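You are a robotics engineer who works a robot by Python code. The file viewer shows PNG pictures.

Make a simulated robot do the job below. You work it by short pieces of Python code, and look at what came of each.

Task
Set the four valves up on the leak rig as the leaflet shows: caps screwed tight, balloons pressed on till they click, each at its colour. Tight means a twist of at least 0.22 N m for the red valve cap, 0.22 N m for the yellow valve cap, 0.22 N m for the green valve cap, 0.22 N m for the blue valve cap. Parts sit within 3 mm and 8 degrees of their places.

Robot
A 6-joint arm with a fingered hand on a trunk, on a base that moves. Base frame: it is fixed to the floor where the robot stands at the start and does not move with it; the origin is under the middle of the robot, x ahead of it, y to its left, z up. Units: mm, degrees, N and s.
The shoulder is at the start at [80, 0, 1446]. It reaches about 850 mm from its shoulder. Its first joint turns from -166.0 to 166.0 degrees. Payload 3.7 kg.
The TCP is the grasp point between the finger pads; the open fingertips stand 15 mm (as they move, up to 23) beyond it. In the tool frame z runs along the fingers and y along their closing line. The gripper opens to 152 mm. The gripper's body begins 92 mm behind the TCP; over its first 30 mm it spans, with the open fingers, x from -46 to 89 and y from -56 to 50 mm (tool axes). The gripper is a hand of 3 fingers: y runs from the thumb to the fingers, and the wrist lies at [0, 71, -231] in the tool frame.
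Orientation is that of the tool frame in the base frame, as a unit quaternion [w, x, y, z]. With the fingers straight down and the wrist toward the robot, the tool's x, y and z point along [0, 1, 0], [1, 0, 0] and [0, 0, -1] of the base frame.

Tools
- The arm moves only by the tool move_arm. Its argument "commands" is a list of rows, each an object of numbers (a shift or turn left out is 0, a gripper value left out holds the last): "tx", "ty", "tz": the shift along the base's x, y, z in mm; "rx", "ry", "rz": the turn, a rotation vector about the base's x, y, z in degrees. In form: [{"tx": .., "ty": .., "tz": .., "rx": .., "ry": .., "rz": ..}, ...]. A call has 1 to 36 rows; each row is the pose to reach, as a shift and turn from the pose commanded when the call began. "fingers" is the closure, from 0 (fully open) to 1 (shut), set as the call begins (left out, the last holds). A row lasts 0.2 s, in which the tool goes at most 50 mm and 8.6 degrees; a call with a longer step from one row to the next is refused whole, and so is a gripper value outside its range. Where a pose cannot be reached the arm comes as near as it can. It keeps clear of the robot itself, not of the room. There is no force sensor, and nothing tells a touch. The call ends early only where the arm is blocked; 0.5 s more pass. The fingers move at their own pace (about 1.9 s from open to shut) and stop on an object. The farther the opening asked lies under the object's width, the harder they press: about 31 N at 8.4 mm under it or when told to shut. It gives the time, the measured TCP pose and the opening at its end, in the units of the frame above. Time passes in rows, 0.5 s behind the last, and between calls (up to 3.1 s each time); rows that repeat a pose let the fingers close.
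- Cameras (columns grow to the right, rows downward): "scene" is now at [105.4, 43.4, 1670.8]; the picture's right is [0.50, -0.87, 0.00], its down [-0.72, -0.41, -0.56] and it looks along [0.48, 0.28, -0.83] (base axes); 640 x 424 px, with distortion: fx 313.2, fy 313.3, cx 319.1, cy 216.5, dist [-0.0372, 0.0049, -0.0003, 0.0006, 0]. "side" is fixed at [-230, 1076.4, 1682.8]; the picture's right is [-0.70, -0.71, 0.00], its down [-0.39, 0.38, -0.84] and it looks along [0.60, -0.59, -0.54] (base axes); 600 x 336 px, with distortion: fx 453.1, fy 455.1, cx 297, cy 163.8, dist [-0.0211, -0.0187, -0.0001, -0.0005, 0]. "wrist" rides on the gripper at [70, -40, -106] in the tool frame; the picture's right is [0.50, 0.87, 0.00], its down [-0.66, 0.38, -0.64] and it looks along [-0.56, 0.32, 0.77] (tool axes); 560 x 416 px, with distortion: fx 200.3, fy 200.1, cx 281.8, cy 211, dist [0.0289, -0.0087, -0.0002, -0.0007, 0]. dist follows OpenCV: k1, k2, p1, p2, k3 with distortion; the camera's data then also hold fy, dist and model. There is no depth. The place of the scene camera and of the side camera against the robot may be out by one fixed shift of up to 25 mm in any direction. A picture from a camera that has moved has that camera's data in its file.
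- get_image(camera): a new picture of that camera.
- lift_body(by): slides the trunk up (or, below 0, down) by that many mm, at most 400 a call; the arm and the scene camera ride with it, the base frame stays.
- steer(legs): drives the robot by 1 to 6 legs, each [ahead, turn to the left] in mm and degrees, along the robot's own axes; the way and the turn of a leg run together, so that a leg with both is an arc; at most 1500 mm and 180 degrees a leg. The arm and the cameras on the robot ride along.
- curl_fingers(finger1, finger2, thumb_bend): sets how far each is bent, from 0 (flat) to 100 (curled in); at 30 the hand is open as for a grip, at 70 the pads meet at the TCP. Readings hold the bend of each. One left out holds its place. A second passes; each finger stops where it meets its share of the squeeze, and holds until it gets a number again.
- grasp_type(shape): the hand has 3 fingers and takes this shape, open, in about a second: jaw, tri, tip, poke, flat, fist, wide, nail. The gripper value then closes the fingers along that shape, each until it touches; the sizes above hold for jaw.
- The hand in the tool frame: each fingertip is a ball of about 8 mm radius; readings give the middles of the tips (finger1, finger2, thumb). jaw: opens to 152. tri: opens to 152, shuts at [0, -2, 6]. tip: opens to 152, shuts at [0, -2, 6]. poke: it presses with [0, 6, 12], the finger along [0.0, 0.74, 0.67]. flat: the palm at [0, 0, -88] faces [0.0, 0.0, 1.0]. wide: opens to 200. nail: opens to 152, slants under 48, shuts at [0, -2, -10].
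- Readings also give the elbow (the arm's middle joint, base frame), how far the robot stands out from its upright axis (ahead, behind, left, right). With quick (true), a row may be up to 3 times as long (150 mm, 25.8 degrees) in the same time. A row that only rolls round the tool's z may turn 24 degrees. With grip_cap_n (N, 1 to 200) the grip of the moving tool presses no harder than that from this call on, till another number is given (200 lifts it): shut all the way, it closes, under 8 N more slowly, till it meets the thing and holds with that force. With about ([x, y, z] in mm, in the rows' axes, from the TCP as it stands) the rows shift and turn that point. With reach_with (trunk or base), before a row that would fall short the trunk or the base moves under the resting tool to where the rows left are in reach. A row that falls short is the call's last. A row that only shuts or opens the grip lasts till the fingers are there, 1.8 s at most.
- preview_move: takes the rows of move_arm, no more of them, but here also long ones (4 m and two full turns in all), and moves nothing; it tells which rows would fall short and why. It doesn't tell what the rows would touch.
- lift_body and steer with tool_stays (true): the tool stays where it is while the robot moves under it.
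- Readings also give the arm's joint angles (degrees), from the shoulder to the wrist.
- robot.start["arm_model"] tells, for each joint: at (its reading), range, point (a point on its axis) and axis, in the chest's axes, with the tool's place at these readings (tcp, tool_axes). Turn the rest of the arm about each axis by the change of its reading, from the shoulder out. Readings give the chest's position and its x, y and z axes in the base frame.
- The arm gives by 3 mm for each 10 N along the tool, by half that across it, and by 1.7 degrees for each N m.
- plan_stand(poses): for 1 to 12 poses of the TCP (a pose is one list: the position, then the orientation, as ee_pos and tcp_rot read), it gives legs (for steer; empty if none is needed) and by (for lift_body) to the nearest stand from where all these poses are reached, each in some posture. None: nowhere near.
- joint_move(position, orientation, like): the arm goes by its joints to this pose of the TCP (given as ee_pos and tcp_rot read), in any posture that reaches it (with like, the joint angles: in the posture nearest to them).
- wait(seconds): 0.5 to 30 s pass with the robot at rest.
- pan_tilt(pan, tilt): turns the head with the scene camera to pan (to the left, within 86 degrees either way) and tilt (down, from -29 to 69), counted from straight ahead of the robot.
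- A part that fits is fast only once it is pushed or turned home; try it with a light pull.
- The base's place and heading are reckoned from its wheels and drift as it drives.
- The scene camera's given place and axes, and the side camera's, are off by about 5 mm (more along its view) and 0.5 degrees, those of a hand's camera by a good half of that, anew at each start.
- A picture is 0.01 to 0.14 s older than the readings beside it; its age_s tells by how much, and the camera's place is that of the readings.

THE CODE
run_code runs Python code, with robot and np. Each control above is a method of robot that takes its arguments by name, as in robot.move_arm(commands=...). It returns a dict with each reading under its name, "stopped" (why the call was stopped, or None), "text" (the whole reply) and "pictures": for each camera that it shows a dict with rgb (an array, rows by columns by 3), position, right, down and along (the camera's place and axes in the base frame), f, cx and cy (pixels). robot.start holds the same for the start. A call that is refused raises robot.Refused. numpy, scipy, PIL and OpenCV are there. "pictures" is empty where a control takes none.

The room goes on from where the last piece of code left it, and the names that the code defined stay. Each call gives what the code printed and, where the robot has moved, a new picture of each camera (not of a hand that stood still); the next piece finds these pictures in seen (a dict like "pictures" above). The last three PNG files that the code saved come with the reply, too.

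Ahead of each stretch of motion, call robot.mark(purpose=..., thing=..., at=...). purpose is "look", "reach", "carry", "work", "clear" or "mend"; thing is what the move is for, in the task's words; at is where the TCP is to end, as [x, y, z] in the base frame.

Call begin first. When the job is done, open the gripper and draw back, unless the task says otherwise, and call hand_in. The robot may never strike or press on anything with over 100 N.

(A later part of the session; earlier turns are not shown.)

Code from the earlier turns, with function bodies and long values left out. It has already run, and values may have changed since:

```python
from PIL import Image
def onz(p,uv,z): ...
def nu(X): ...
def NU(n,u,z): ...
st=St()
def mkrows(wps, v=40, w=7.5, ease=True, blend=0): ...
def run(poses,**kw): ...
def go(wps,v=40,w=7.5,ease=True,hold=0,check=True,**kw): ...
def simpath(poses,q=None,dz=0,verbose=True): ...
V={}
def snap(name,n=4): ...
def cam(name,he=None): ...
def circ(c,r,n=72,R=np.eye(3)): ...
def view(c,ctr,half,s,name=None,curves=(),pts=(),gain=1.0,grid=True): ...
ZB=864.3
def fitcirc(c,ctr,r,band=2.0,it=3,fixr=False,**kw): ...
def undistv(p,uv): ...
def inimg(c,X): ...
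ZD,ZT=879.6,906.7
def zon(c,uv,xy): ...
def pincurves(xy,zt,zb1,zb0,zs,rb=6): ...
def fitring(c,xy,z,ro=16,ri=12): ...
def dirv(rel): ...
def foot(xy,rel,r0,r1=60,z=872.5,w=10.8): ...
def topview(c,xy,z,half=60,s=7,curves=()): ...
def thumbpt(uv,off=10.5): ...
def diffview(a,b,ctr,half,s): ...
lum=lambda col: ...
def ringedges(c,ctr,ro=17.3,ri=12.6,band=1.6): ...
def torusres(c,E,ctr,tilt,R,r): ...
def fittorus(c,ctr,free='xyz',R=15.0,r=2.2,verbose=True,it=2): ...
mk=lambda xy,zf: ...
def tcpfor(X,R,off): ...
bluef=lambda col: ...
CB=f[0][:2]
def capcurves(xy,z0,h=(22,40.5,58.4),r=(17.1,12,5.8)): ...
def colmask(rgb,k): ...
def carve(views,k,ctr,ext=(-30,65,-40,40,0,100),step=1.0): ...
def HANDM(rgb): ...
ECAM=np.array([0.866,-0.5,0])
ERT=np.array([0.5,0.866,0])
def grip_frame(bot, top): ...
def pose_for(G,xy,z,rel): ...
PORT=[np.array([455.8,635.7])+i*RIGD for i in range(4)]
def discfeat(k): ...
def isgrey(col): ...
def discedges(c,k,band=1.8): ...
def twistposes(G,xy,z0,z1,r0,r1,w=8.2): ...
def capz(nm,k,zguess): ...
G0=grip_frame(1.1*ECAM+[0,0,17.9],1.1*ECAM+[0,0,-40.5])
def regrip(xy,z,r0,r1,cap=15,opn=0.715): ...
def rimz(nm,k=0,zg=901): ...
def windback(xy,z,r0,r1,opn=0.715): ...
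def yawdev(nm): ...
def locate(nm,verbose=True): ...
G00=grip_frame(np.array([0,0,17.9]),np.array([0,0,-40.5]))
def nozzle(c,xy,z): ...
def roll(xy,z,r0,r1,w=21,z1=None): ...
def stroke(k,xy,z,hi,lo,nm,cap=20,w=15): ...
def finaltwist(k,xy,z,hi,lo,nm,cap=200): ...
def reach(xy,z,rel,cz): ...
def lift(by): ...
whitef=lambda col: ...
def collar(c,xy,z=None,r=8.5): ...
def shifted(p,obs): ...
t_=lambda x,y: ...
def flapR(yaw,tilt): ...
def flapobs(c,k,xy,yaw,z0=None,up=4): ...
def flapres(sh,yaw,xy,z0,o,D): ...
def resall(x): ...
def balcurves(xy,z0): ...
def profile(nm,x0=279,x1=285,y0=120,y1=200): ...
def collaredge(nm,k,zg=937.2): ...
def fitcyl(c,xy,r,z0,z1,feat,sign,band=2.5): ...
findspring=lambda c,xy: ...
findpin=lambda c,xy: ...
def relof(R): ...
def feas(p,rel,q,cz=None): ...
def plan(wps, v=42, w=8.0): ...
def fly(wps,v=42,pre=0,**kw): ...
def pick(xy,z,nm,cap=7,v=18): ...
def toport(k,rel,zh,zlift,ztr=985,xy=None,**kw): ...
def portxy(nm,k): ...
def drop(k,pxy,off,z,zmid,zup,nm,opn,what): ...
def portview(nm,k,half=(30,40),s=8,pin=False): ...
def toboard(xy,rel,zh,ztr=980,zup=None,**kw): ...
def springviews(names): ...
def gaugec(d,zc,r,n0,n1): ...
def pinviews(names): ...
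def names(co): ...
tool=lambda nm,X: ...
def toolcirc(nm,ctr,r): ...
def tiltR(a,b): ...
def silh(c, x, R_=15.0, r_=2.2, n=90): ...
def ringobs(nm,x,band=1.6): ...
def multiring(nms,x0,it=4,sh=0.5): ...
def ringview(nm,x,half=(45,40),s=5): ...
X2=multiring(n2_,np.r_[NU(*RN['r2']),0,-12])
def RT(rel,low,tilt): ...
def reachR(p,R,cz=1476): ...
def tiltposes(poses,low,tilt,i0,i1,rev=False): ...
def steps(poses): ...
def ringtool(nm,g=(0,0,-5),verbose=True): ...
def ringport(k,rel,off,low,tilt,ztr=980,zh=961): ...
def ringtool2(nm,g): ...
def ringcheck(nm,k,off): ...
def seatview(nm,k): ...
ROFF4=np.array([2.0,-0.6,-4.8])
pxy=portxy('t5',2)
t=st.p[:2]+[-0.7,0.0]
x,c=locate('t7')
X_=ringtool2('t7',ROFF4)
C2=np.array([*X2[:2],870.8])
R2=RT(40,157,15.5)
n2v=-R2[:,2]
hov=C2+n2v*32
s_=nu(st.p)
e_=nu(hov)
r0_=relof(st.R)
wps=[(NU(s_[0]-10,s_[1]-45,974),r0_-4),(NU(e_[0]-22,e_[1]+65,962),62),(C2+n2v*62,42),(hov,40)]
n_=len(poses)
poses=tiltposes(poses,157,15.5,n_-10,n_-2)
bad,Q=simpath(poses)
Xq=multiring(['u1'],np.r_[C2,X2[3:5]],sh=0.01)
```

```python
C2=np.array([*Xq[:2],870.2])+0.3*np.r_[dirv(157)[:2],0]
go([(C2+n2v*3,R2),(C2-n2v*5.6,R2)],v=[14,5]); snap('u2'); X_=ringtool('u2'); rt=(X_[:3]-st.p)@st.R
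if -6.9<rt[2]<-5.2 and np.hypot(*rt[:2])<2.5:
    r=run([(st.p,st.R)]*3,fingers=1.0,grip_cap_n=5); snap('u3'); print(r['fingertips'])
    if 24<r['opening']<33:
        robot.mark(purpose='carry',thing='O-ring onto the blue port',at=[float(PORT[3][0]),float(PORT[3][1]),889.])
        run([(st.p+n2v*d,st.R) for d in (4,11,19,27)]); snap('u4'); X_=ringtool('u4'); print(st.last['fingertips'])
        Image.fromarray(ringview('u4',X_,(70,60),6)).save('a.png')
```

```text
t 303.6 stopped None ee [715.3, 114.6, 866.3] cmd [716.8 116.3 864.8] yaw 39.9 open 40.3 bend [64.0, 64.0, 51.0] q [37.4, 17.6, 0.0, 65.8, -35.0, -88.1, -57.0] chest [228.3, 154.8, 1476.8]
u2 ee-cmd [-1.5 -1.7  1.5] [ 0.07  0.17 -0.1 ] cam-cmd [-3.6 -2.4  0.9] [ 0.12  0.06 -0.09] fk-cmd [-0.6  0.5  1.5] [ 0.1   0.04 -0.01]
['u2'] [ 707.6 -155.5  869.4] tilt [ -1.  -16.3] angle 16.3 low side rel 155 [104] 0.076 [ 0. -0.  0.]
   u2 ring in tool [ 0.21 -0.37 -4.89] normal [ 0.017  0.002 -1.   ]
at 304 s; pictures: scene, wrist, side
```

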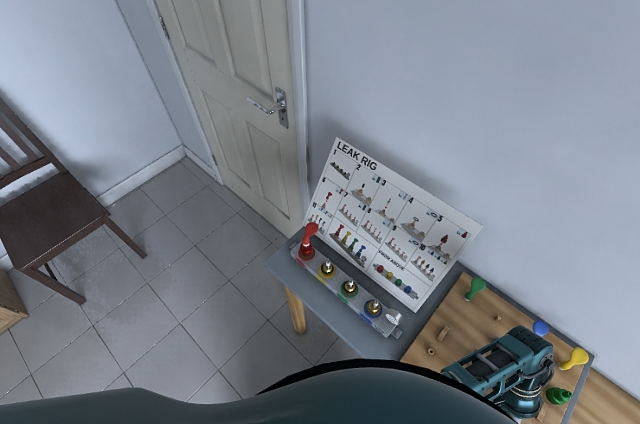

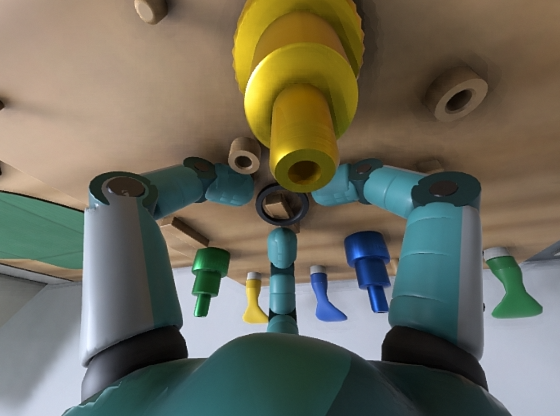

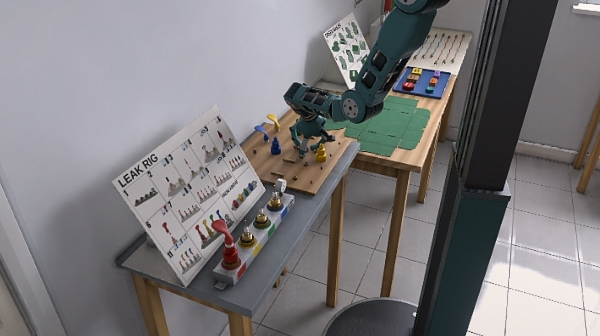

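```python
q_=st.p+st.R@np.array([0,0,1.0])
run([(q_,st.R)],fingers=0.735)
r=run([(st.p,st.R)]*3,fingers=1.0,grip_cap_n=5); snap('u3'); print(r['fingertips'])
if 24<r['opening']<33:
    robot.mark(purpose='carry',thing='O-ring onto the blue port',at=[float(PORT[3][0]),float(PORT[3][1]),889.])
    run([(st.p+n2v*d,st.R) for d in (4,11,19,27)]); snap('u4'); X_=ringtool('u4'); print(st.last['fingertips'])
    Image.fromarray(ringview('u4',X_,(70,60),6)).save('a.png')
```

```text
t 304.1 stopped None ee [713.8, 114.7, 865.2] cmd [717.1 116.3 863.8] yaw 39.9 open 40.7 bend [64.0, 64.0, 51.0] q [37.4, 17.7, 0.0, 65.5, -35.0, -88.0, -56.9] chest [228.5, 153.7, 1476.6]
t 305.5 stopped None ee [714.2, 114.7, 865.3] cmd [717.1 116.3 863.8] yaw 40.0 open 28.7 bend [69.0, 68.0, 54.0] q [37.3, 17.7, 0.0, 65.5, -35.0, -88.0, -56.9] chest [228.7, 153.8, 1476.6]
u3 ee-cmd [-2.9 -1.6  1.5] [0.03 0.06 0.01] cam-cmd [-3.5 -2.3  1.4] [ 0.11  0.04 -0.09] fk-cmd [-0.6  1.2  1.5] [0.1  0.1  0.07]
[[18.6, 10.9, -10.4], [-19.1, 10.8, -10.3], [1.0, -22.8, -9.7]]
t 306.8 stopped None ee [705.7, 116.3, 891.0] cmd [709.8 116.5 889.9] yaw 39.9 open 28.4 bend [69.0, 69.0, 54.0] q [37.3, 15.1, 0.0, 74.9, -35.1, -93.6, -60.8] chest [228.6, 153.7, 1476.6]
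u4 ee-cmd [-4.1 -0.2  1.1] [ 0.07  0.17 -0.1 ] cam-cmd [-3.1 -0.7 -0.8] [ 0.09  0.18 -0.13] fk-cmd [-1.9  1.3  0.4] [0.06 0.12 0.05]
['u4'] [ 698.9 -152.5  894.4] tilt [ -1.5 -16.8] angle 16.9 low side rel 153 [124] 0.067 [-0. -0. -0.]
   u4 ring in tool [ 1.85 -2.   -5.43] normal [ 0.029  0.006 -1.   ]
[[18.6, 10.9, -10.4], [-19.1, 10.8, -10.3], [1.0, -22.8, -9.7]]
at 307 s; pictures: scene, wrist, side, a.png
```

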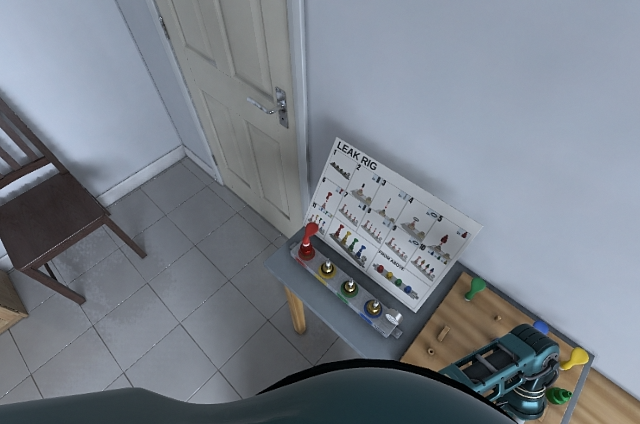

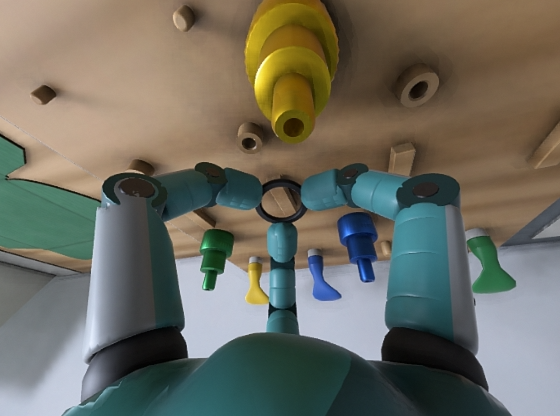

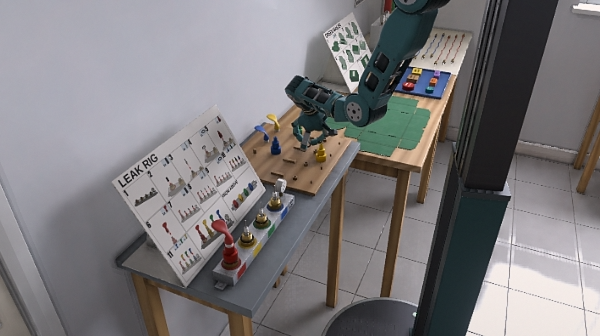

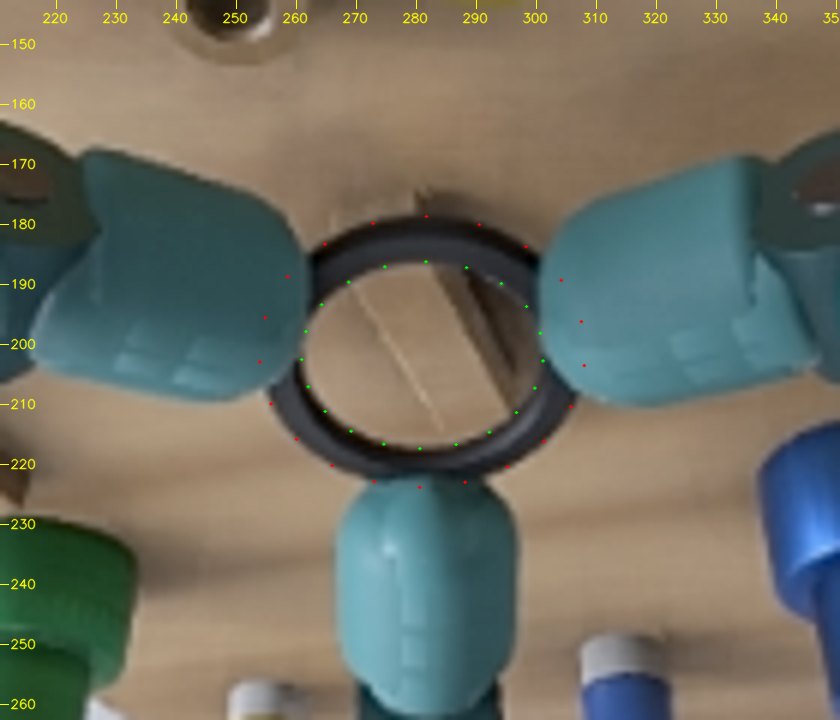

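```python
ROFF2=np.array([1.75,-1.9,-5.5])
run(ringport(3,170,ROFF2,157,15.5)); snap('u5'); pxy=portxy('u5',3); X_=ringtool2('u5',ROFF2)
tp=tcpfor([*pxy,894],st.R,ROFF2)
x,c=locate('u5',False)
Image.fromarray(topview(cam('u5'),pxy,914,70,6,curves=foot(tp[:2],170,15,62,z=914))).save('a.png')
```

```text
23 (np.float64(29.23954591982657), np.float64(7.20030438966727)) [41, 43, 46, 53, 60, 67, 74, 81, 88, 94, 101, 108, 115, 122, 129, 135, 142, 149, 156, 162, 168, 170, 170]
bad [] min [ -14.   -8.    0.   75.  -42. -107. -145.] max [ 37.  16.   0. 122. -23. -76. -64.] end [ -14.   -5.    0.  114.  -23.  -76. -144.]
t 311.9 stopped None ee [537.5, 411.3, 956.7] cmd [540.  413.2 955.5] yaw -190.2 open 28.1 bend [69.0, 69.0, 53.0] q [-14.3, -4.9, 0.0, 114.2, -23.6, -76.6, -144.1] chest [228.4, 153.2, 1476.6]
u5 ee-cmd [-2.5 -1.9  1.2] [ 0.18 -0.14 -0.17] cam-cmd [-2.1 -2.5  0.6] [ 0.01 -0.14 -0.13] fk-cmd [-0.5  0.3  1. ] [ 0.03 -0.12 -0.1 ]
u5 dev [-0.56 -0.37 -0.28] rot [ 0.09 -0.14  0.15] [(0, 68), (1, 68), (2, 40), (3, 85)] res 0.42
  port direct [542.586 412.075] by rig [542.76  412.207]
  ring in tool [ 2.04 -2.21 -5.5 ]
at 312 s; pictures: scene, wrist, side, a.png
```

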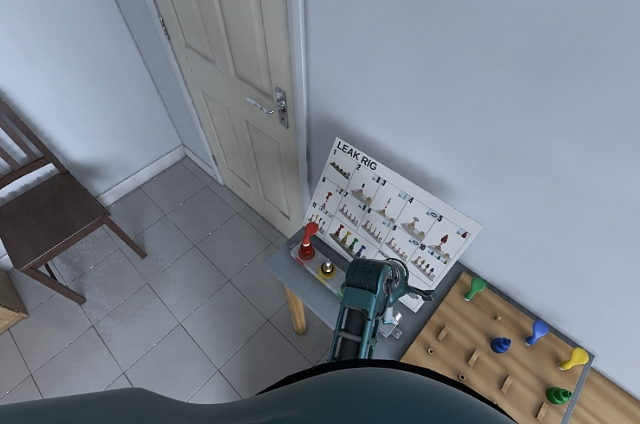

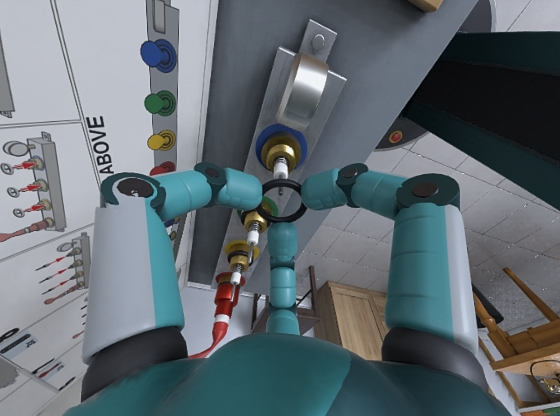

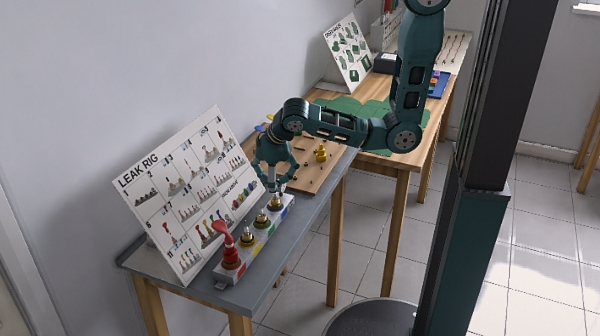

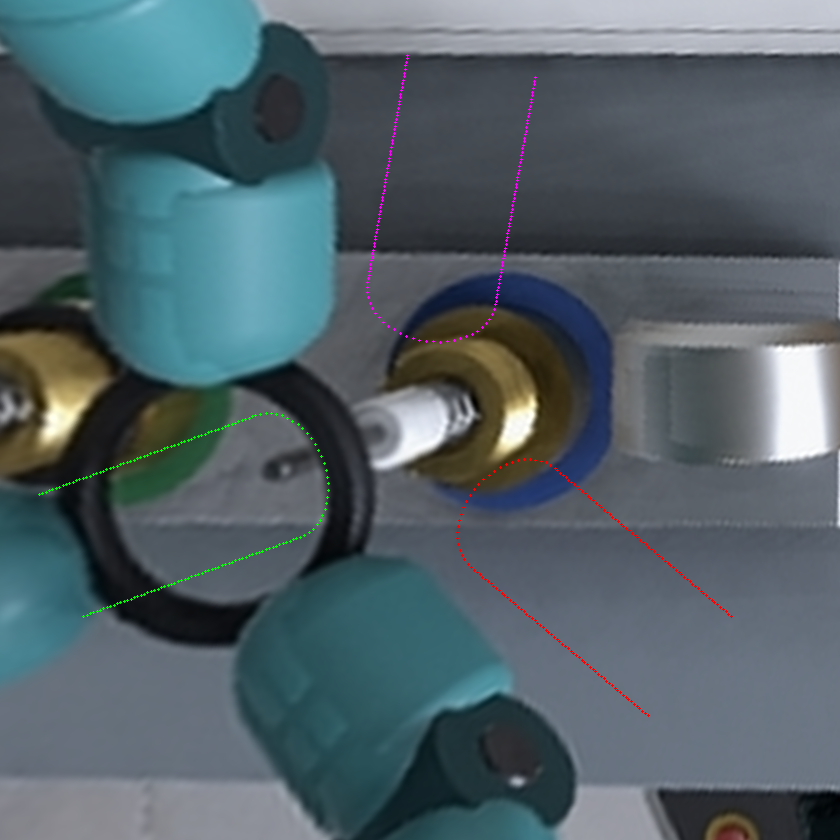

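```python
go([(tcpfor([*pxy,935],st.R,ROFF2),st.R),(tcpfor([*pxy,912],st.R,ROFF2),st.R)],v=[16,12]); snap('u6'); d=ringcheck('u6',3,ROFF2); print(tool('u6',ROFF2))
```

```text
t 313.4 stopped None ee [538.6, 412.0, 907.3] cmd [540.4 413.4 906.5] yaw -190.2 open 28.5 bend [69.0, 69.0, 53.0] q [-14.3, -5.9, 0.0, 104.4, -25.1, -66.8, -139.5] chest [228.8, 153.8, 1476.6]
u6 ee-cmd [-1.8 -1.4  0.8] [ 0.18 -0.14 -0.17] cam-cmd [-3.7 -1.6 -0.6] [-0.03 -0.09 -0.09] fk-cmd [-1.3 -0.7  0.5] [-0.07 -0.12 -0.05]
u6 dev [-0.72 -0.18 -1.1 ] rot [ 0.07 -0.12  0.11] [(0, 49), (1, 56), (2, 49), (3, 28)] res 0.49
  port direct [542.659 412.359] by rig [542.916 412.022]
  ring [543.02 411.87 912.  ] port [542.66 412.36] to go [-0.36  0.49]
[542.586 412.075 912.   ]
at 313 s; pictures: scene, wrist, side, a.png
```

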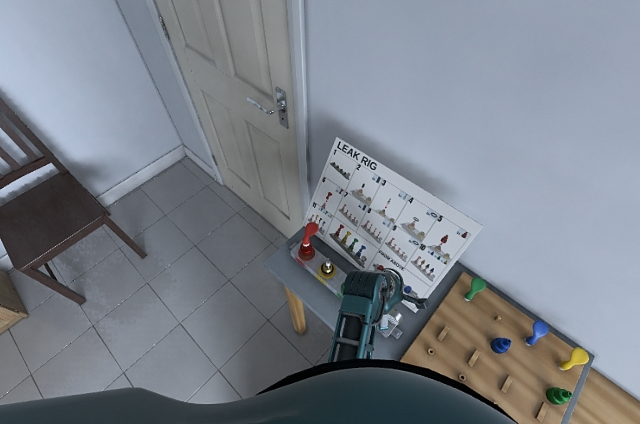

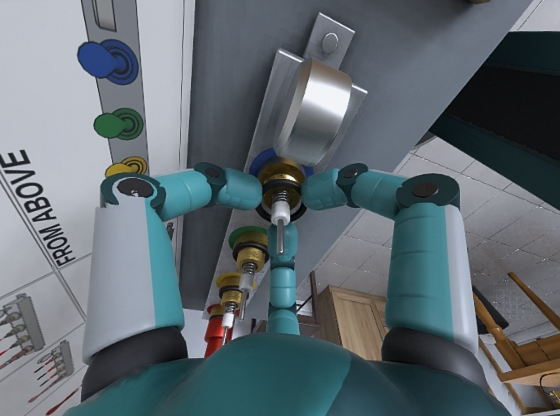

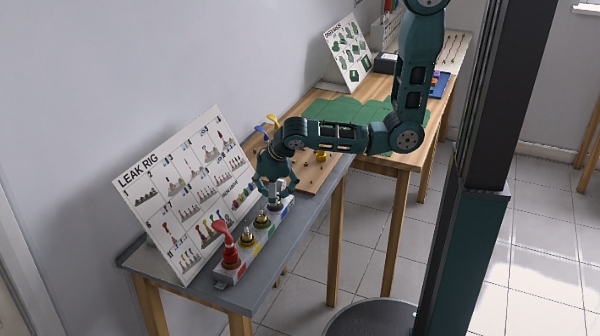

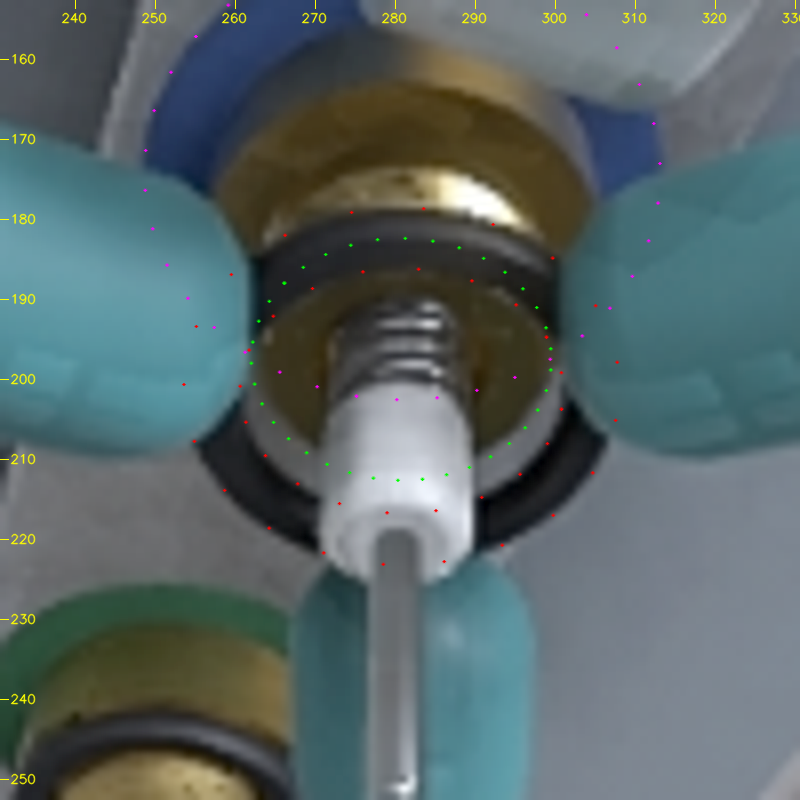

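```python
t=st.p[:2]+[-0.1,0.15]
go([([*t,890.2],st.R)],v=6); snap('u7'); x,c=locate('u7'); X_=ringtool2('u7',ROFF2)
if x[2]<1.5:
    robot.mark(purpose='clear',thing='O-ring on the blue port',at=[float(t[0]),float(t[1]),978.])
    run([(st.p,st.R)]*3+mkrows([([*t,978],st.R)],v=22),fingers=0.735); snap('u8')
    Image.fromarray(np.hstack([seatview('u7',3),seatview('u8',3)])).save('a.png')
else: Image.fromarray(seatview('u7',3)).save('a.png')
```

```text
t 314.7 stopped None ee [537.4, 410.1, 891.8] cmd [540.3 413.6 890.2] yaw -190.2 open 27.5 bend [69.0, 69.0, 54.0] q [-14.2, -5.8, 0.0, 101.0, -25.7, -63.8, -137.9] chest [228.6, 153.6, 1476.6]
u7 ee-cmd [-2.9 -3.5  1.6] [ 0.18 -0.14 -0.17] cam-cmd [-2.  -2.7  1.3] [ 0.   -0.04 -0.11] fk-cmd [-0.7 -0.7  1.6] [ 0.01 -0.09 -0.17]
u7 dev [-0.39 -0.3  -0.24] rot [ 0.09 -0.09  0.1 ] [(0, 43), (1, 50), (2, 49)] res 0.47
  ring in tool [ 2.41 -2.01 -5.5 ]
t 317.5 stopped None ee [537.0, 411.4, 978.1] cmd [540.3 413.6 978. ] yaw -190.2 open 38.0 bend [64.0, 64.0, 51.0] q [-14.5, -4.0, 0.0, 118.4, -23.3, -81.3, -146.0] chest [228.7, 153.8, 1476.5]
u8 ee-cmd [-3.3 -2.2  0.1] [ 0.18 -0.14 -0.17] cam-cmd [-3.5 -1.   0.7] [-0.01 -0.16 -0.1 ] fk-cmd [-1.6  0.4  1.3] [ 0.06 -0.16 -0.07]
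at 317 s; pictures: scene, wrist, side, a.png
```

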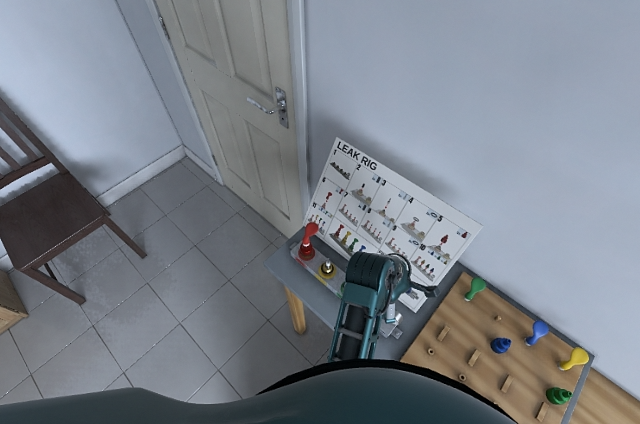

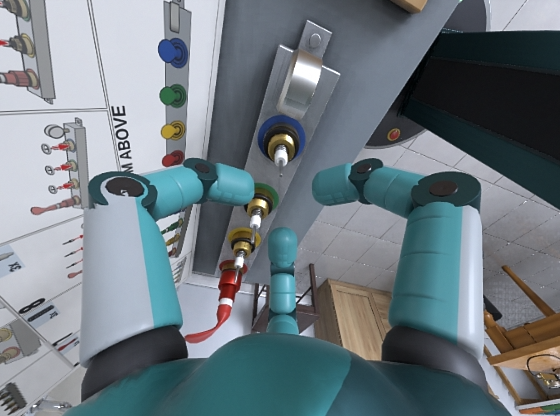

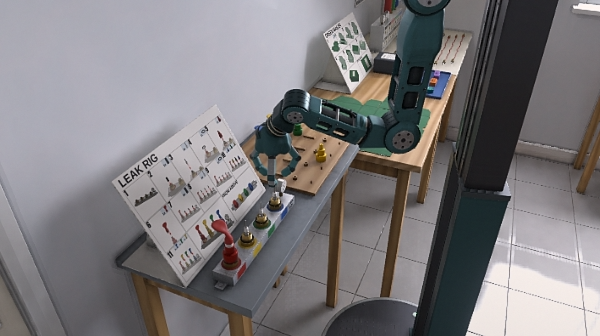

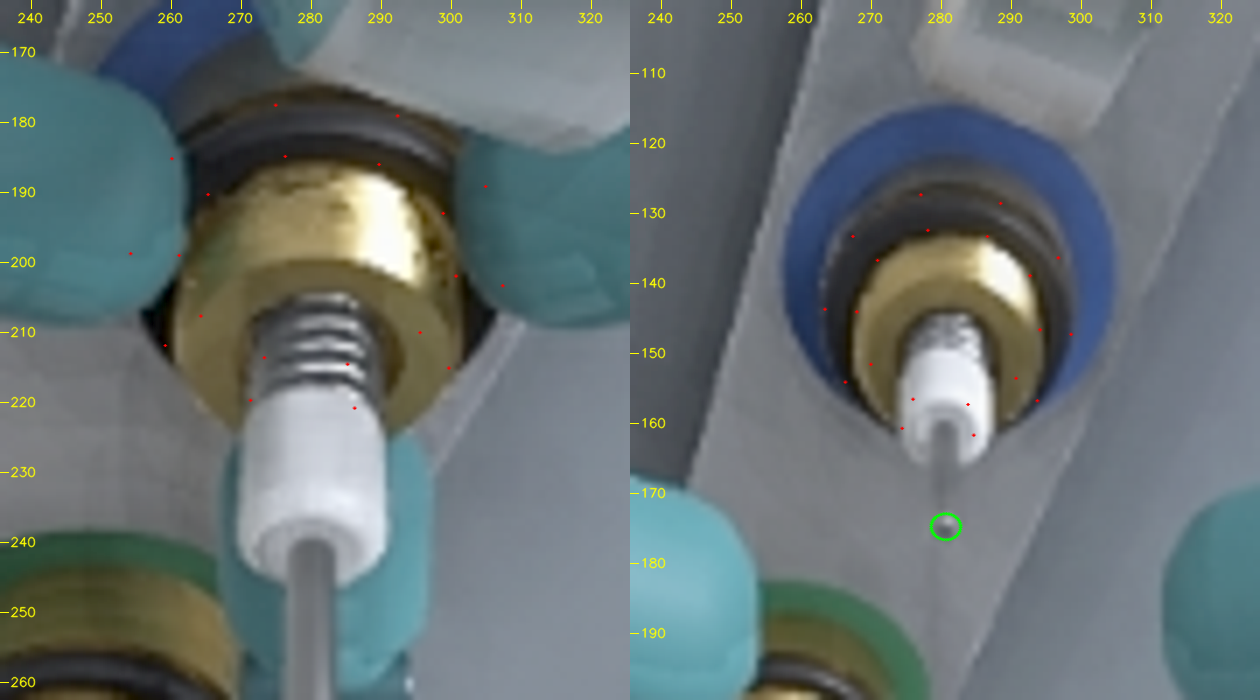

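```python
for nm in [f'c{i}' for i in range(1,26)]+['c24a']:
    v=V[nm]; print(nm,v['p'].round(1),round(relof(v['R']),1),'tilt',np.degrees(np.arccos(-v['R'][2,2])).round(1),'open',v['open'],'ee',(v['pe']-v['p']).round(1),'dev',v.get('dev',np.zeros(3))[:3].round(1),np.hypot(*v['tips'][:,:2].T).round(1))
print(G0,G00,CB)
```

```text
c1 [813.9 125.7 950. ] 123.0 tilt 0.0 open 47.0 ee [-0.  -0.4  1.2] dev [0. 0. 0.] [32.2 31.6 32.4]
c2 [813.9 125.4 882. ] 123.0 tilt 0.0 open 47.0 ee [-2.  -1.7 -0.1] dev [0. 0. 0.] [32.2 31.6 32.4]
c3 [813.9 125.4 882. ] 123.0 tilt 0.0 open 29.0 ee [-2.2 -1.6  0.3] dev [0. 0. 0.] [21.9 24.2 21.9]
c4 [455.9 635.5 992. ] 140.0 tilt 0.0 open 29.2 ee [-2.7 -1.7  0.6] dev [-0.1  0.3 -1.4] [21.9 23.1 21.1]
c5 [454.6 635.5 974.9] 215.0 tilt 1.1 open 29.2 ee [-0.9 -2.   1.2] dev [-0.1 -0.3 -0.2] [21.9 23.1 21.1]
c6 [454.2 636.  919.9] 215.0 tilt 1.1 open 29.2 ee [-1.3 -0.6  1.6] dev [ 0.9 -0.4  0.3] [21.9 23.  21.1]
c7 [453.8 636.1 914.9] 215.0 tilt 1.1 open 29.8 ee [ 0.6 -0.9  5.7] dev [ 1.4 -0.3  4.7] [21.9 23.  21.5]
c8 [456.  637.  916.9] 115.0 tilt 1.1 open 29.8 ee [-2.9 -3.7  4.9] dev [ 0.5 -0.5  2.1] [21.9 23.  21.5]
c9 [454.7 635.8 918.9] 215.0 tilt 0.0 open 32.1 ee [-1.7 -0.7  2.1] dev [-0.1 -0.2 -0.2] [23.1 23.  23.3]
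c10 [456.1 636.8 916.9] 115.0 tilt 0.0 open 32.5 ee [-2.8 -2.3  2.7] dev [0.2 0.2 0.1] [23.1 22.5 21.6]
c11 [454.7 635.8 918.9] 215.0 tilt 0.0 open 33.0 ee [-2.2 -1.2  0.8] dev [-0.2 -1.2 -1.2] [21.7 23.1 23.1]
c12 [456.1 636.8 915.4] 115.0 tilt 0.0 open 32.8 ee [-3.7 -2.2  1.9] dev [-0.4  0.3  0.9] [21.7 22.2 22.7]
c13 [454.7 635.8 918.9] 215.0 tilt 0.0 open 41.3 ee [-1.7 -0.2  1.8] dev [ 0.2  0.  -0.7] [29.6 29.9 29.7]
c14 [456.1 636.8 915.9] 115.0 tilt 0.0 open 29.4 ee [-4.3 -3.2  2.3] dev [-0.  -0.7  0.1] [21.2 22.9 22.4]
c15 [456.1 636.8 921.9] 115.0 tilt 0.0 open 28.9 ee [-2.1 -2.9 -2.8] dev [-0.1 -0.8 -4.8] [21.2 22.9 22.4]
c16 [456.1 636.8 917. ] 115.0 tilt 0.0 open 29.4 ee [-1.  -1.4 -0.4] dev [ 0.3  0.2 -1.3] [22.  22.5 22.4]
c17 [456.1 636.8 916.8] 115.0 tilt 0.0 open 30.7 ee [-3.4 -2.3 -0.1] dev [-1.  -0.7 -1. ] [20.6 22.8 23.3]
c18 [455.8 635.7 916.4] 115.0 tilt 0.0 open 29.7 ee [-2.7 -1.1 -1.2] dev [-0.4  0.7 -2.3] [22.2 22.9 21.8]
c19 [455.8 635.7 916. ] 115.0 tilt 0.0 open 30.5 ee [-3.9 -3.1  0.3] dev [-0.6  0.3 -1.9] [21.5 23.  22.1]
c20 [455.8 635.7 915.5] 115.0 tilt 0.0 open 31.3 ee [-5.1 -3.  -0.7] dev [-1.2 -0.1 -2.5] [20.4 23.7 21.8]
c21 [455.8 635.7 915.2] 115.0 tilt 0.0 open 31.4 ee [-2.  -2.2 -0.1] dev [ 0.2 -0.3 -2. ] [21.9 23.4 20.6]
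c22 [455.8 635.7 914.9] 115.0 tilt 0.0 open 26.9 ee [-4.7 -2.8  0.9] dev [-0.8 -0.3 -2.1] [20.6 24.3 21.9]
c23 [455.8 635.7 914.5] 115.0 tilt 0.0 open 28.1 ee [ 0.  -4.7 -0.9] dev [ 3.  -2.4 -2.5] [22.4 24.  18.2]
c24 [455.8 635.7 915.1] 145.0 tilt 0.0 open 31.0 ee [-1.6 -3.3  4.3] dev [ 1.1 -1.3  2.3] [19.6 22.7 18.5]
c25 [455.8 635.7 915.1] 145.0 tilt 0.0 open 49.7 ee [-2.1 -0.9  2.4] dev [ 0.4  0.2 -0.8] [33.3 32.1 32.8]
c24a [455.8 635.7 915.1] 165.0 tilt 0.0 open 31.2 ee [-1.1 -1.7 -0.2] dev [ 0.3  0.3 -1.2] [22.3 23.1 20.8]
(array([ 0.953, -0.55 , 17.9  ]), array([[1., 0., 0.],
       [0., 1., 0.],
       [0., 0., 1.]])) (array([ 0. ,  0. , 17.9]), array([[1., 0., 0.],
       [0., 1., 0.],
       [0., 0., 1.]])) [776.223 191.232]
at 317 s; pictures: none, as the robot has not moved
```

```python
cy_=NU(634.9,-126.9,0)[:2]
robot.mark(purpose='reach',thing='yellow valve cap',at=[float(cy_[0]),float(cy_[1]),882.])
st.last=robot.grasp_type(shape='jaw')
s_=nu(st.p);e_=nu([*cy_,0])
wps=[(NU(s_[0]-12,s_[1]-45,981),163),(NU(e_[0]+3,e_[1]+45,972),106),(np.array([*cy_,957.]),98),(np.array([*cy_,945.]),98)]
fly(wps,v=[32,42,28,14],fingers=0.69); snap('y1')
def findcap(nm,xy,z0=ZB):
    c=cam(nm);uv,rr=nozzle(c,xy,z0+58.4);X_=onz(c,uv,z0+58.4)
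    a0=np.degrees(np.arctan2(*(c['position'][:2]-xy)[::-1]))
    f1=fitcirc(c,[*X_[:2],z0],17.1,2.5,angs=a0+np.arange(-80,81,4),fixr=True)
    print('  nozzle',X_.round(2),rr,'base rim',f1); return X_[:2],f1[0][:2]
a_,b_=findcap('y1',cy_)
Image.fromarray(view(cam('y1'),[*a_,ZB+30],(40,50),8,gain=1.3,curves=capcurves(a_,ZB))).save('a.png')
```

```text
rows 13 [167, 163, 155, 148, 141, 134, 126, 119, 112, 105, 101, 98, 98]
t 321.4 stopped None ee [635.0, 114.7, 944.8] cmd [637.  115.9 945. ] yaw 97.8 open 45.7 bend [58.0, 58.0, 58.0] q [38.9, 1.9, 0.0, 104.4, -32.3, -82.8, -126.7] chest [228.8, 153.8, 1476.6]
y1 ee-cmd [-2.  -1.2 -0.2] [ 0.3   0.2  -0.18] cam-cmd [-3.1 -0.9 -0. ] [ 0.28  0.13 -0.27] fk-cmd [-1.5  0.   0.4] [ 0.23  0.24 -0.13]
  nozzle [635.22 116.61 922.7 ] 0.11 base rim (array([635.572, 116.076, 864.3  ]), 17.1, 41, 0.24)
at 321 s; pictures: scene, wrist, side, a.png
```

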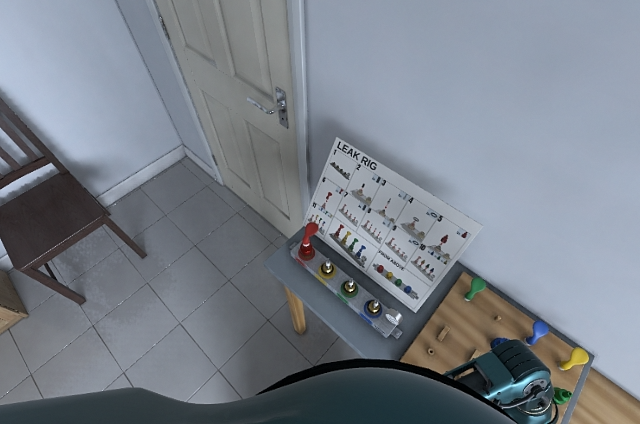

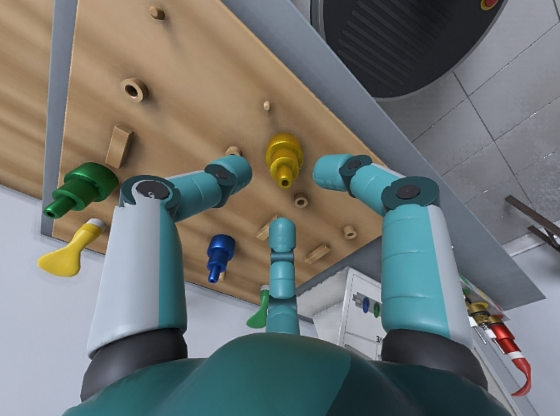

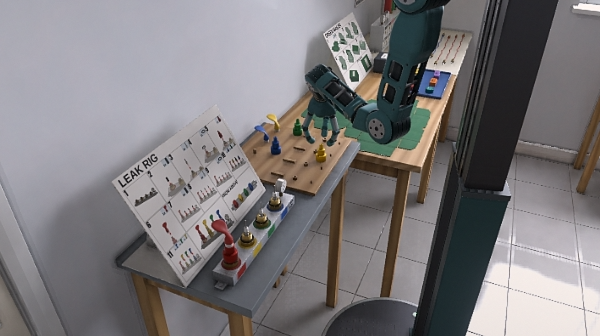

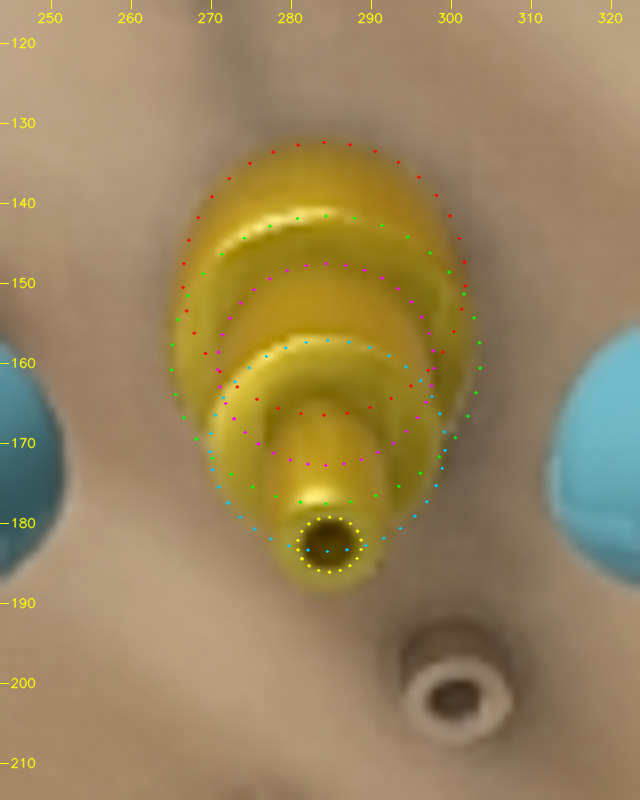

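```python
xy=(a_+b_)/2
go([([*xy,882],st.R)],v=20); snap('y2'); a2,b2=findcap('y2',xy)
r=run([(st.p,st.R)]*2,fingers=1.0,grip_cap_n=15); snap('y3'); a3,b3=findcap('y3',xy); print(r['fingertips'])
for q_ in (a2,b2,a3,b3):
    d_=np.r_[q_-st.p[:2],0]@st.R; print('cam/right',(d_@ECAM).round(2),(d_@ERT).round(2))
Image.fromarray(np.hstack([view(cam(nm),[*xy,ZB+35],(40,60),6,gain=1.3,curves=capcurves(xy,ZB)) for nm in ('y2','y3')])).save('a.png')
```

```text
t 322.8 stopped None ee [631.5, 114.2, 882.3] cmd [635.4 116.3 882. ] yaw 97.8 open 45.7 bend [58.0, 58.0, 58.0] q [38.8, 1.2, 0.0, 91.4, -34.1, -71.3, -118.9] chest [228.6, 153.7, 1476.6]
y2 ee-cmd [-3.9 -2.1  0.3] [ 0.3   0.2  -0.18] cam-cmd [-4.7 -2.2  0.1] [ 0.24  0.13 -0.14] fk-cmd [-1.7  0.2  0. ] [ 0.2   0.16 -0.12]
  nozzle [635.47 117.29 922.7 ] 0.07 base rim (array([635.68 , 116.538, 864.3  ]), 17.1, 41, 0.12)
t 324.5 stopped None ee [632.0, 114.1, 882.7] cmd [635.4 116.3 882. ] yaw 97.8 open 29.6 bend [63.0, 62.0, 63.0] q [38.8, 1.3, 0.0, 91.4, -34.1, -71.3, -118.9] chest [228.7, 153.7, 1476.6]
y3 ee-cmd [-3.4 -2.2  0.7] [ 0.19  0.17 -0.18] cam-cmd [-4.2 -2.4  0.4] [ 0.24  0.12 -0.13] fk-cmd [-0.7  0.1  0.6] [ 0.19  0.06 -0.12]
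  nozzle [636.59 118.24 922.7 ] 0.16 base rim (array([635.322, 116.545, 864.3  ]), 17.1, 21, 0.13)
[[19.5, 10.6, 4.9], [-20.4, 11.8, 6.0], [-0.5, -21.3, 5.5]]
cam/right -0.86 0.42
cam/right -0.31 -0.15
cam/right -2.25 -0.07
cam/right -0.14 0.17
at 324 s; pictures: scene, wrist, side, a.png
```

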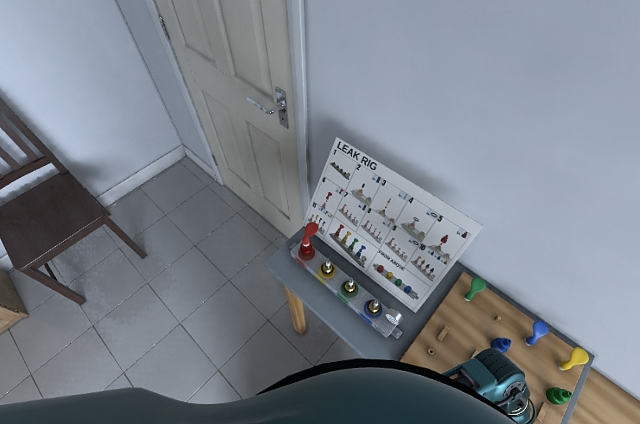

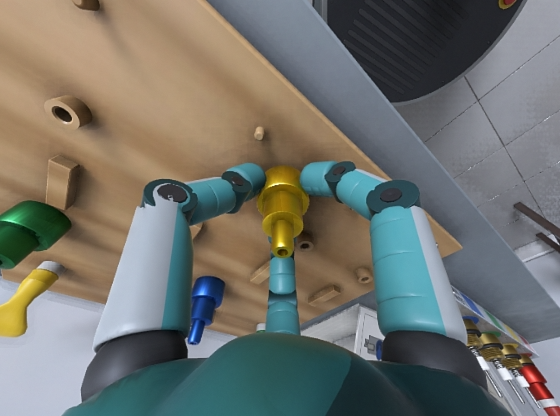

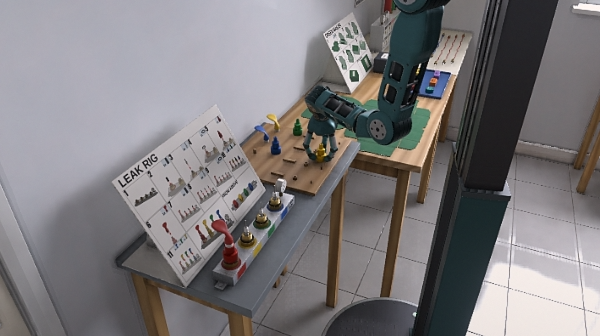

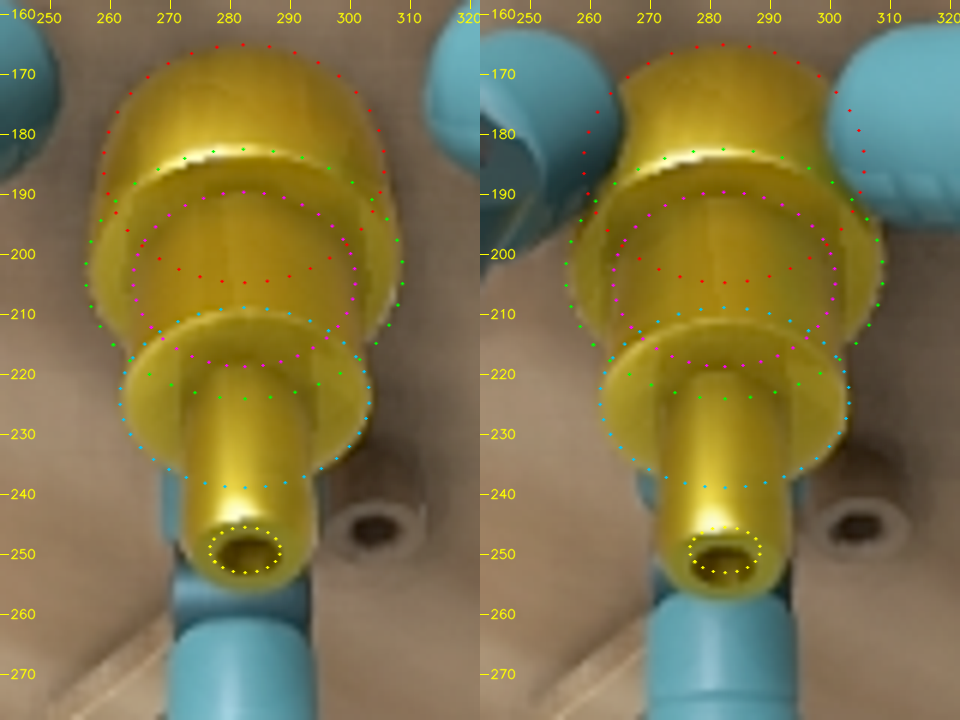

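```python
robot.mark(purpose='carry',thing='yellow valve cap onto the yellow port',at=[float(PORT[1][0]),float(PORT[1][1]),918.])
def capport(k,rel,xy=None,ztr=990,zh=977,zl=915):
    xy=PORT[k] if xy is None else xy
    s_=nu(st.p);e_=nu([*xy,0]);r0_=relof(st.R)
    a=np.array([s_[0]+(635-s_[0])*0.3,s_[1]+60]);b=np.array([e_[0]-12,e_[1]-45]);L=np.linalg.norm(b-a)+130
    wps=[(np.array([*st.p[:2],zl]),r0_),(NU(*a,ztr-15),r0_+(rel-r0_)*45/L),(NU(*b,ztr),r0_+(rel-r0_)*(L-45)/L),(np.array([*xy,zh+8]),rel-4),(np.array([*xy,zh]),rel)]
    return plan(wps,v=[20,36,45,28,10])
print(nu([*PORT[1],0]),[ (r_,reach(PORT[1],z_,r_,1476)) for r_ in (100,105,205,210,215) for z_ in (915,977)])
poses=capport(1,208); print(len(poses),[(nu(p_).round().astype(int).tolist(),int(round(relof(R_)))) for p_,R_ in poses])
```

```text
[657.203 343.121   0.   ] [(100, [-36, 27, 0, 61, -33, -112, -58]), (100, None), (105, [-36, 26, 0, 63, -35, -110, -62]), (105, None), (205, [-31, 7, 0, 92, -14, -61, -158]), (205, [-31, 8, 0, 104, -13, -74, -162]), (210, [-30, 7, 0, 92, -10, -60, -165]), (210, [-30, 8, 0, 104, -9, -73, -167]), (215, [-29, 6, 0, 92, -5, -59, -172]), (215, None)]
20 [([634, -126, 893], 98), ([634, -126, 912], 98), ([634, -105, 936], 101), ([634, -81, 960], 106), ([634, -54, 975], 111), ([635, -25, 977], 118), ([636, 5, 978], 126), ([637, 35, 979], 133), ([638, 64, 980], 140), ([639, 94, 982], 148), ([640, 124, 983], 155), ([641, 153, 984], 162), ([642, 183, 985], 170), ([643, 213, 986], 177), ([643, 242, 988], 184), ([644, 272, 989], 191), ([646, 301, 990], 198), ([653, 327, 987], 202), ([657, 343, 981], 206), ([657, 343, 977], 208)]
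at 324 s; pictures: none, as the robot has not moved
```

```python
run(poses); snap('y4'); pxy=portxy('y4',1)
def capintool(nm,zt=17.7):
    v=V[nm];c=cam(nm);z0=v['p'][2]-zt
    a_,b_=findcap(nm,v['p'][:2],z0)
    top=(np.r_[a_,z0+58.4]-v['p'])@v['R'];bot=(np.r_[b_,z0]-v['p'])@v['R']
    print('  top cam/right',(top@ECAM).round(2),(top@ERT).round(2),'bottom',(bot@ECAM).round(2),(bot@ERT).round(2)); return bot,top
bot,top=capintool('y4')
Image.fromarray(view(cam('y4'),(282,200),(45,75),6,gain=1.3,curves=capcurves(st.p[:2],st.p[2]-17.7)+[circ([*pxy,ZD],24.35)])).save('a.png')
```

```text
t 329.0 stopped None ee [481.2, 559.5, 978.0] cmd [484.6 561.1 977. ] yaw -152.1 open 30.1 bend [63.0, 62.0, 63.0] q [-31.0, 8.0, 0.0, 103.8, -10.7, -73.1, -164.6] chest [228.5, 153.3, 1476.6]
y4 ee-cmd [-3.4 -1.6  1. ] [-0.04 -0.11 -0.11] cam-cmd [-4.  -0.8  0.2] [-0.02 -0.12 -0.2 ] fk-cmd [-2.1  1.   0.6] [ 0.03 -0.13 -0.13]
y4 dev [-1.98 -0.57 -0.47] rot [-0.04 -0.11 -0.02] [(0, 45), (1, 99), (2, 91), (3, 54)] res 0.28
  port direct [486.297 561.705] by rig [486.577 561.655]
  nozzle [ 482.57  561.87 1017.7 ] 0.09 base rim (array([484.456, 561.011, 959.3  ]), 17.1, 20, 0.08)
  top cam/right -2.14 -0.42 bottom -0.13 0.09
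at 329 s; pictures: scene, wrist, side, a.png
```

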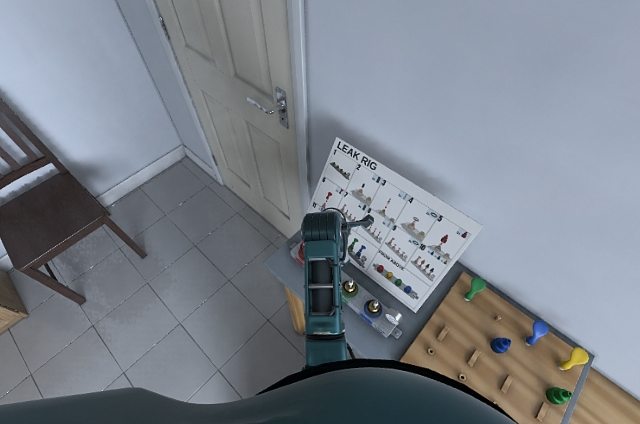

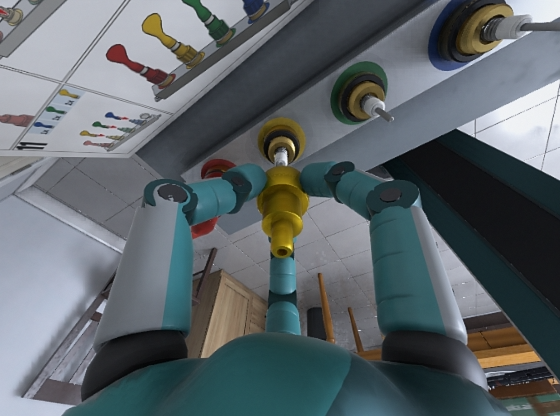

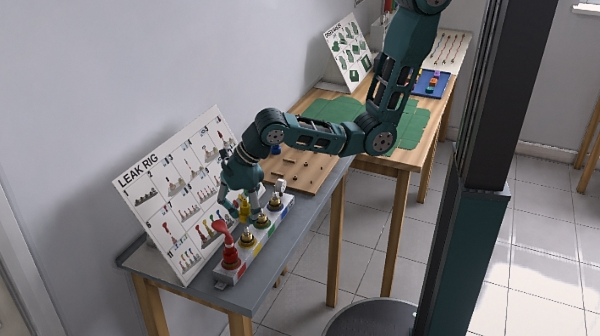

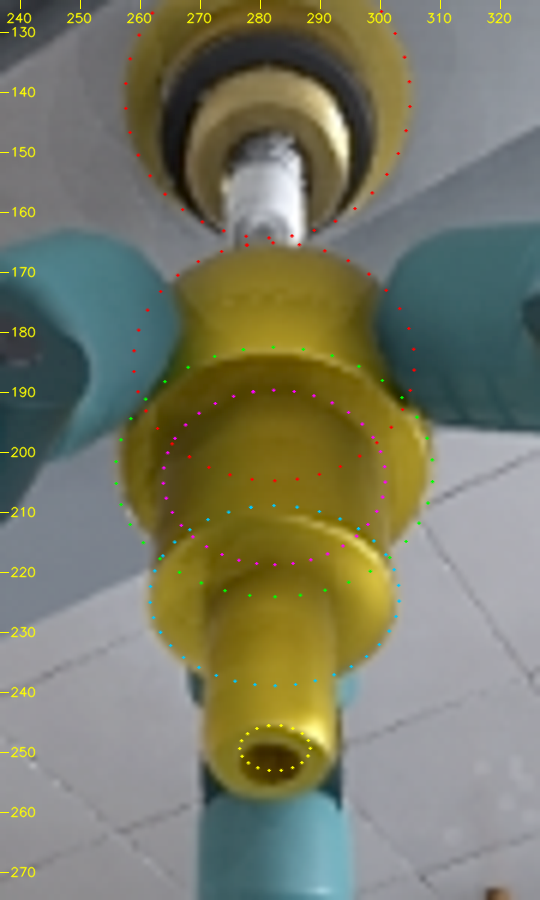

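```python
Gy=grip_frame(-0.1*ECAM+0.1*ERT+np.array([0,0,17.7]),-1.6*ECAM-0.7*ERT+np.array([0,0,-40.7]))
xy=np.array([485.9,561.5])
go([pose_for(Gy,xy,948,208),pose_for(Gy,xy,912,208)],v=[10,14],w=3); snap('y5'); pxy=portxy('y5',1)
Image.fromarray(view(cam('y5'),(282,200),(45,75),6,gain=1.3,curves=capcurves(pxy,912)+[circ([*pxy,ZD],24.35)])).save('a.png')
```

```text
t 330.5 stopped None ee [483.6, 560.0, 930.3] cmd [486.4 561.3 929.7] yaw -152.2 open 30.1 bend [63.0, 62.0, 63.0] q [-29.5, 6.5, 0.0, 95.3, -9.2, -62.8, -163.6] chest [228.8, 153.9, 1476.6]
y5 ee-cmd [-2.8 -1.3  0.6] [ 0.01 -0.1  -0.22] cam-cmd [-2.  -1.   0.2] [ 0.11 -0.17 -0.32] fk-cmd [-1.5 -0.6  0.4] [-0.08 -0.17 -0.26]
y5 dev [-1.21 -0.8  -0.38] rot [ 0.06 -0.14 -0.09] [(0, 10), (1, 57), (2, 84), (3, 50)] res 0.32
  port direct [485.634 561.873] by rig [485.813 561.877]
at 330 s; pictures: scene, wrist, side, a.png
```

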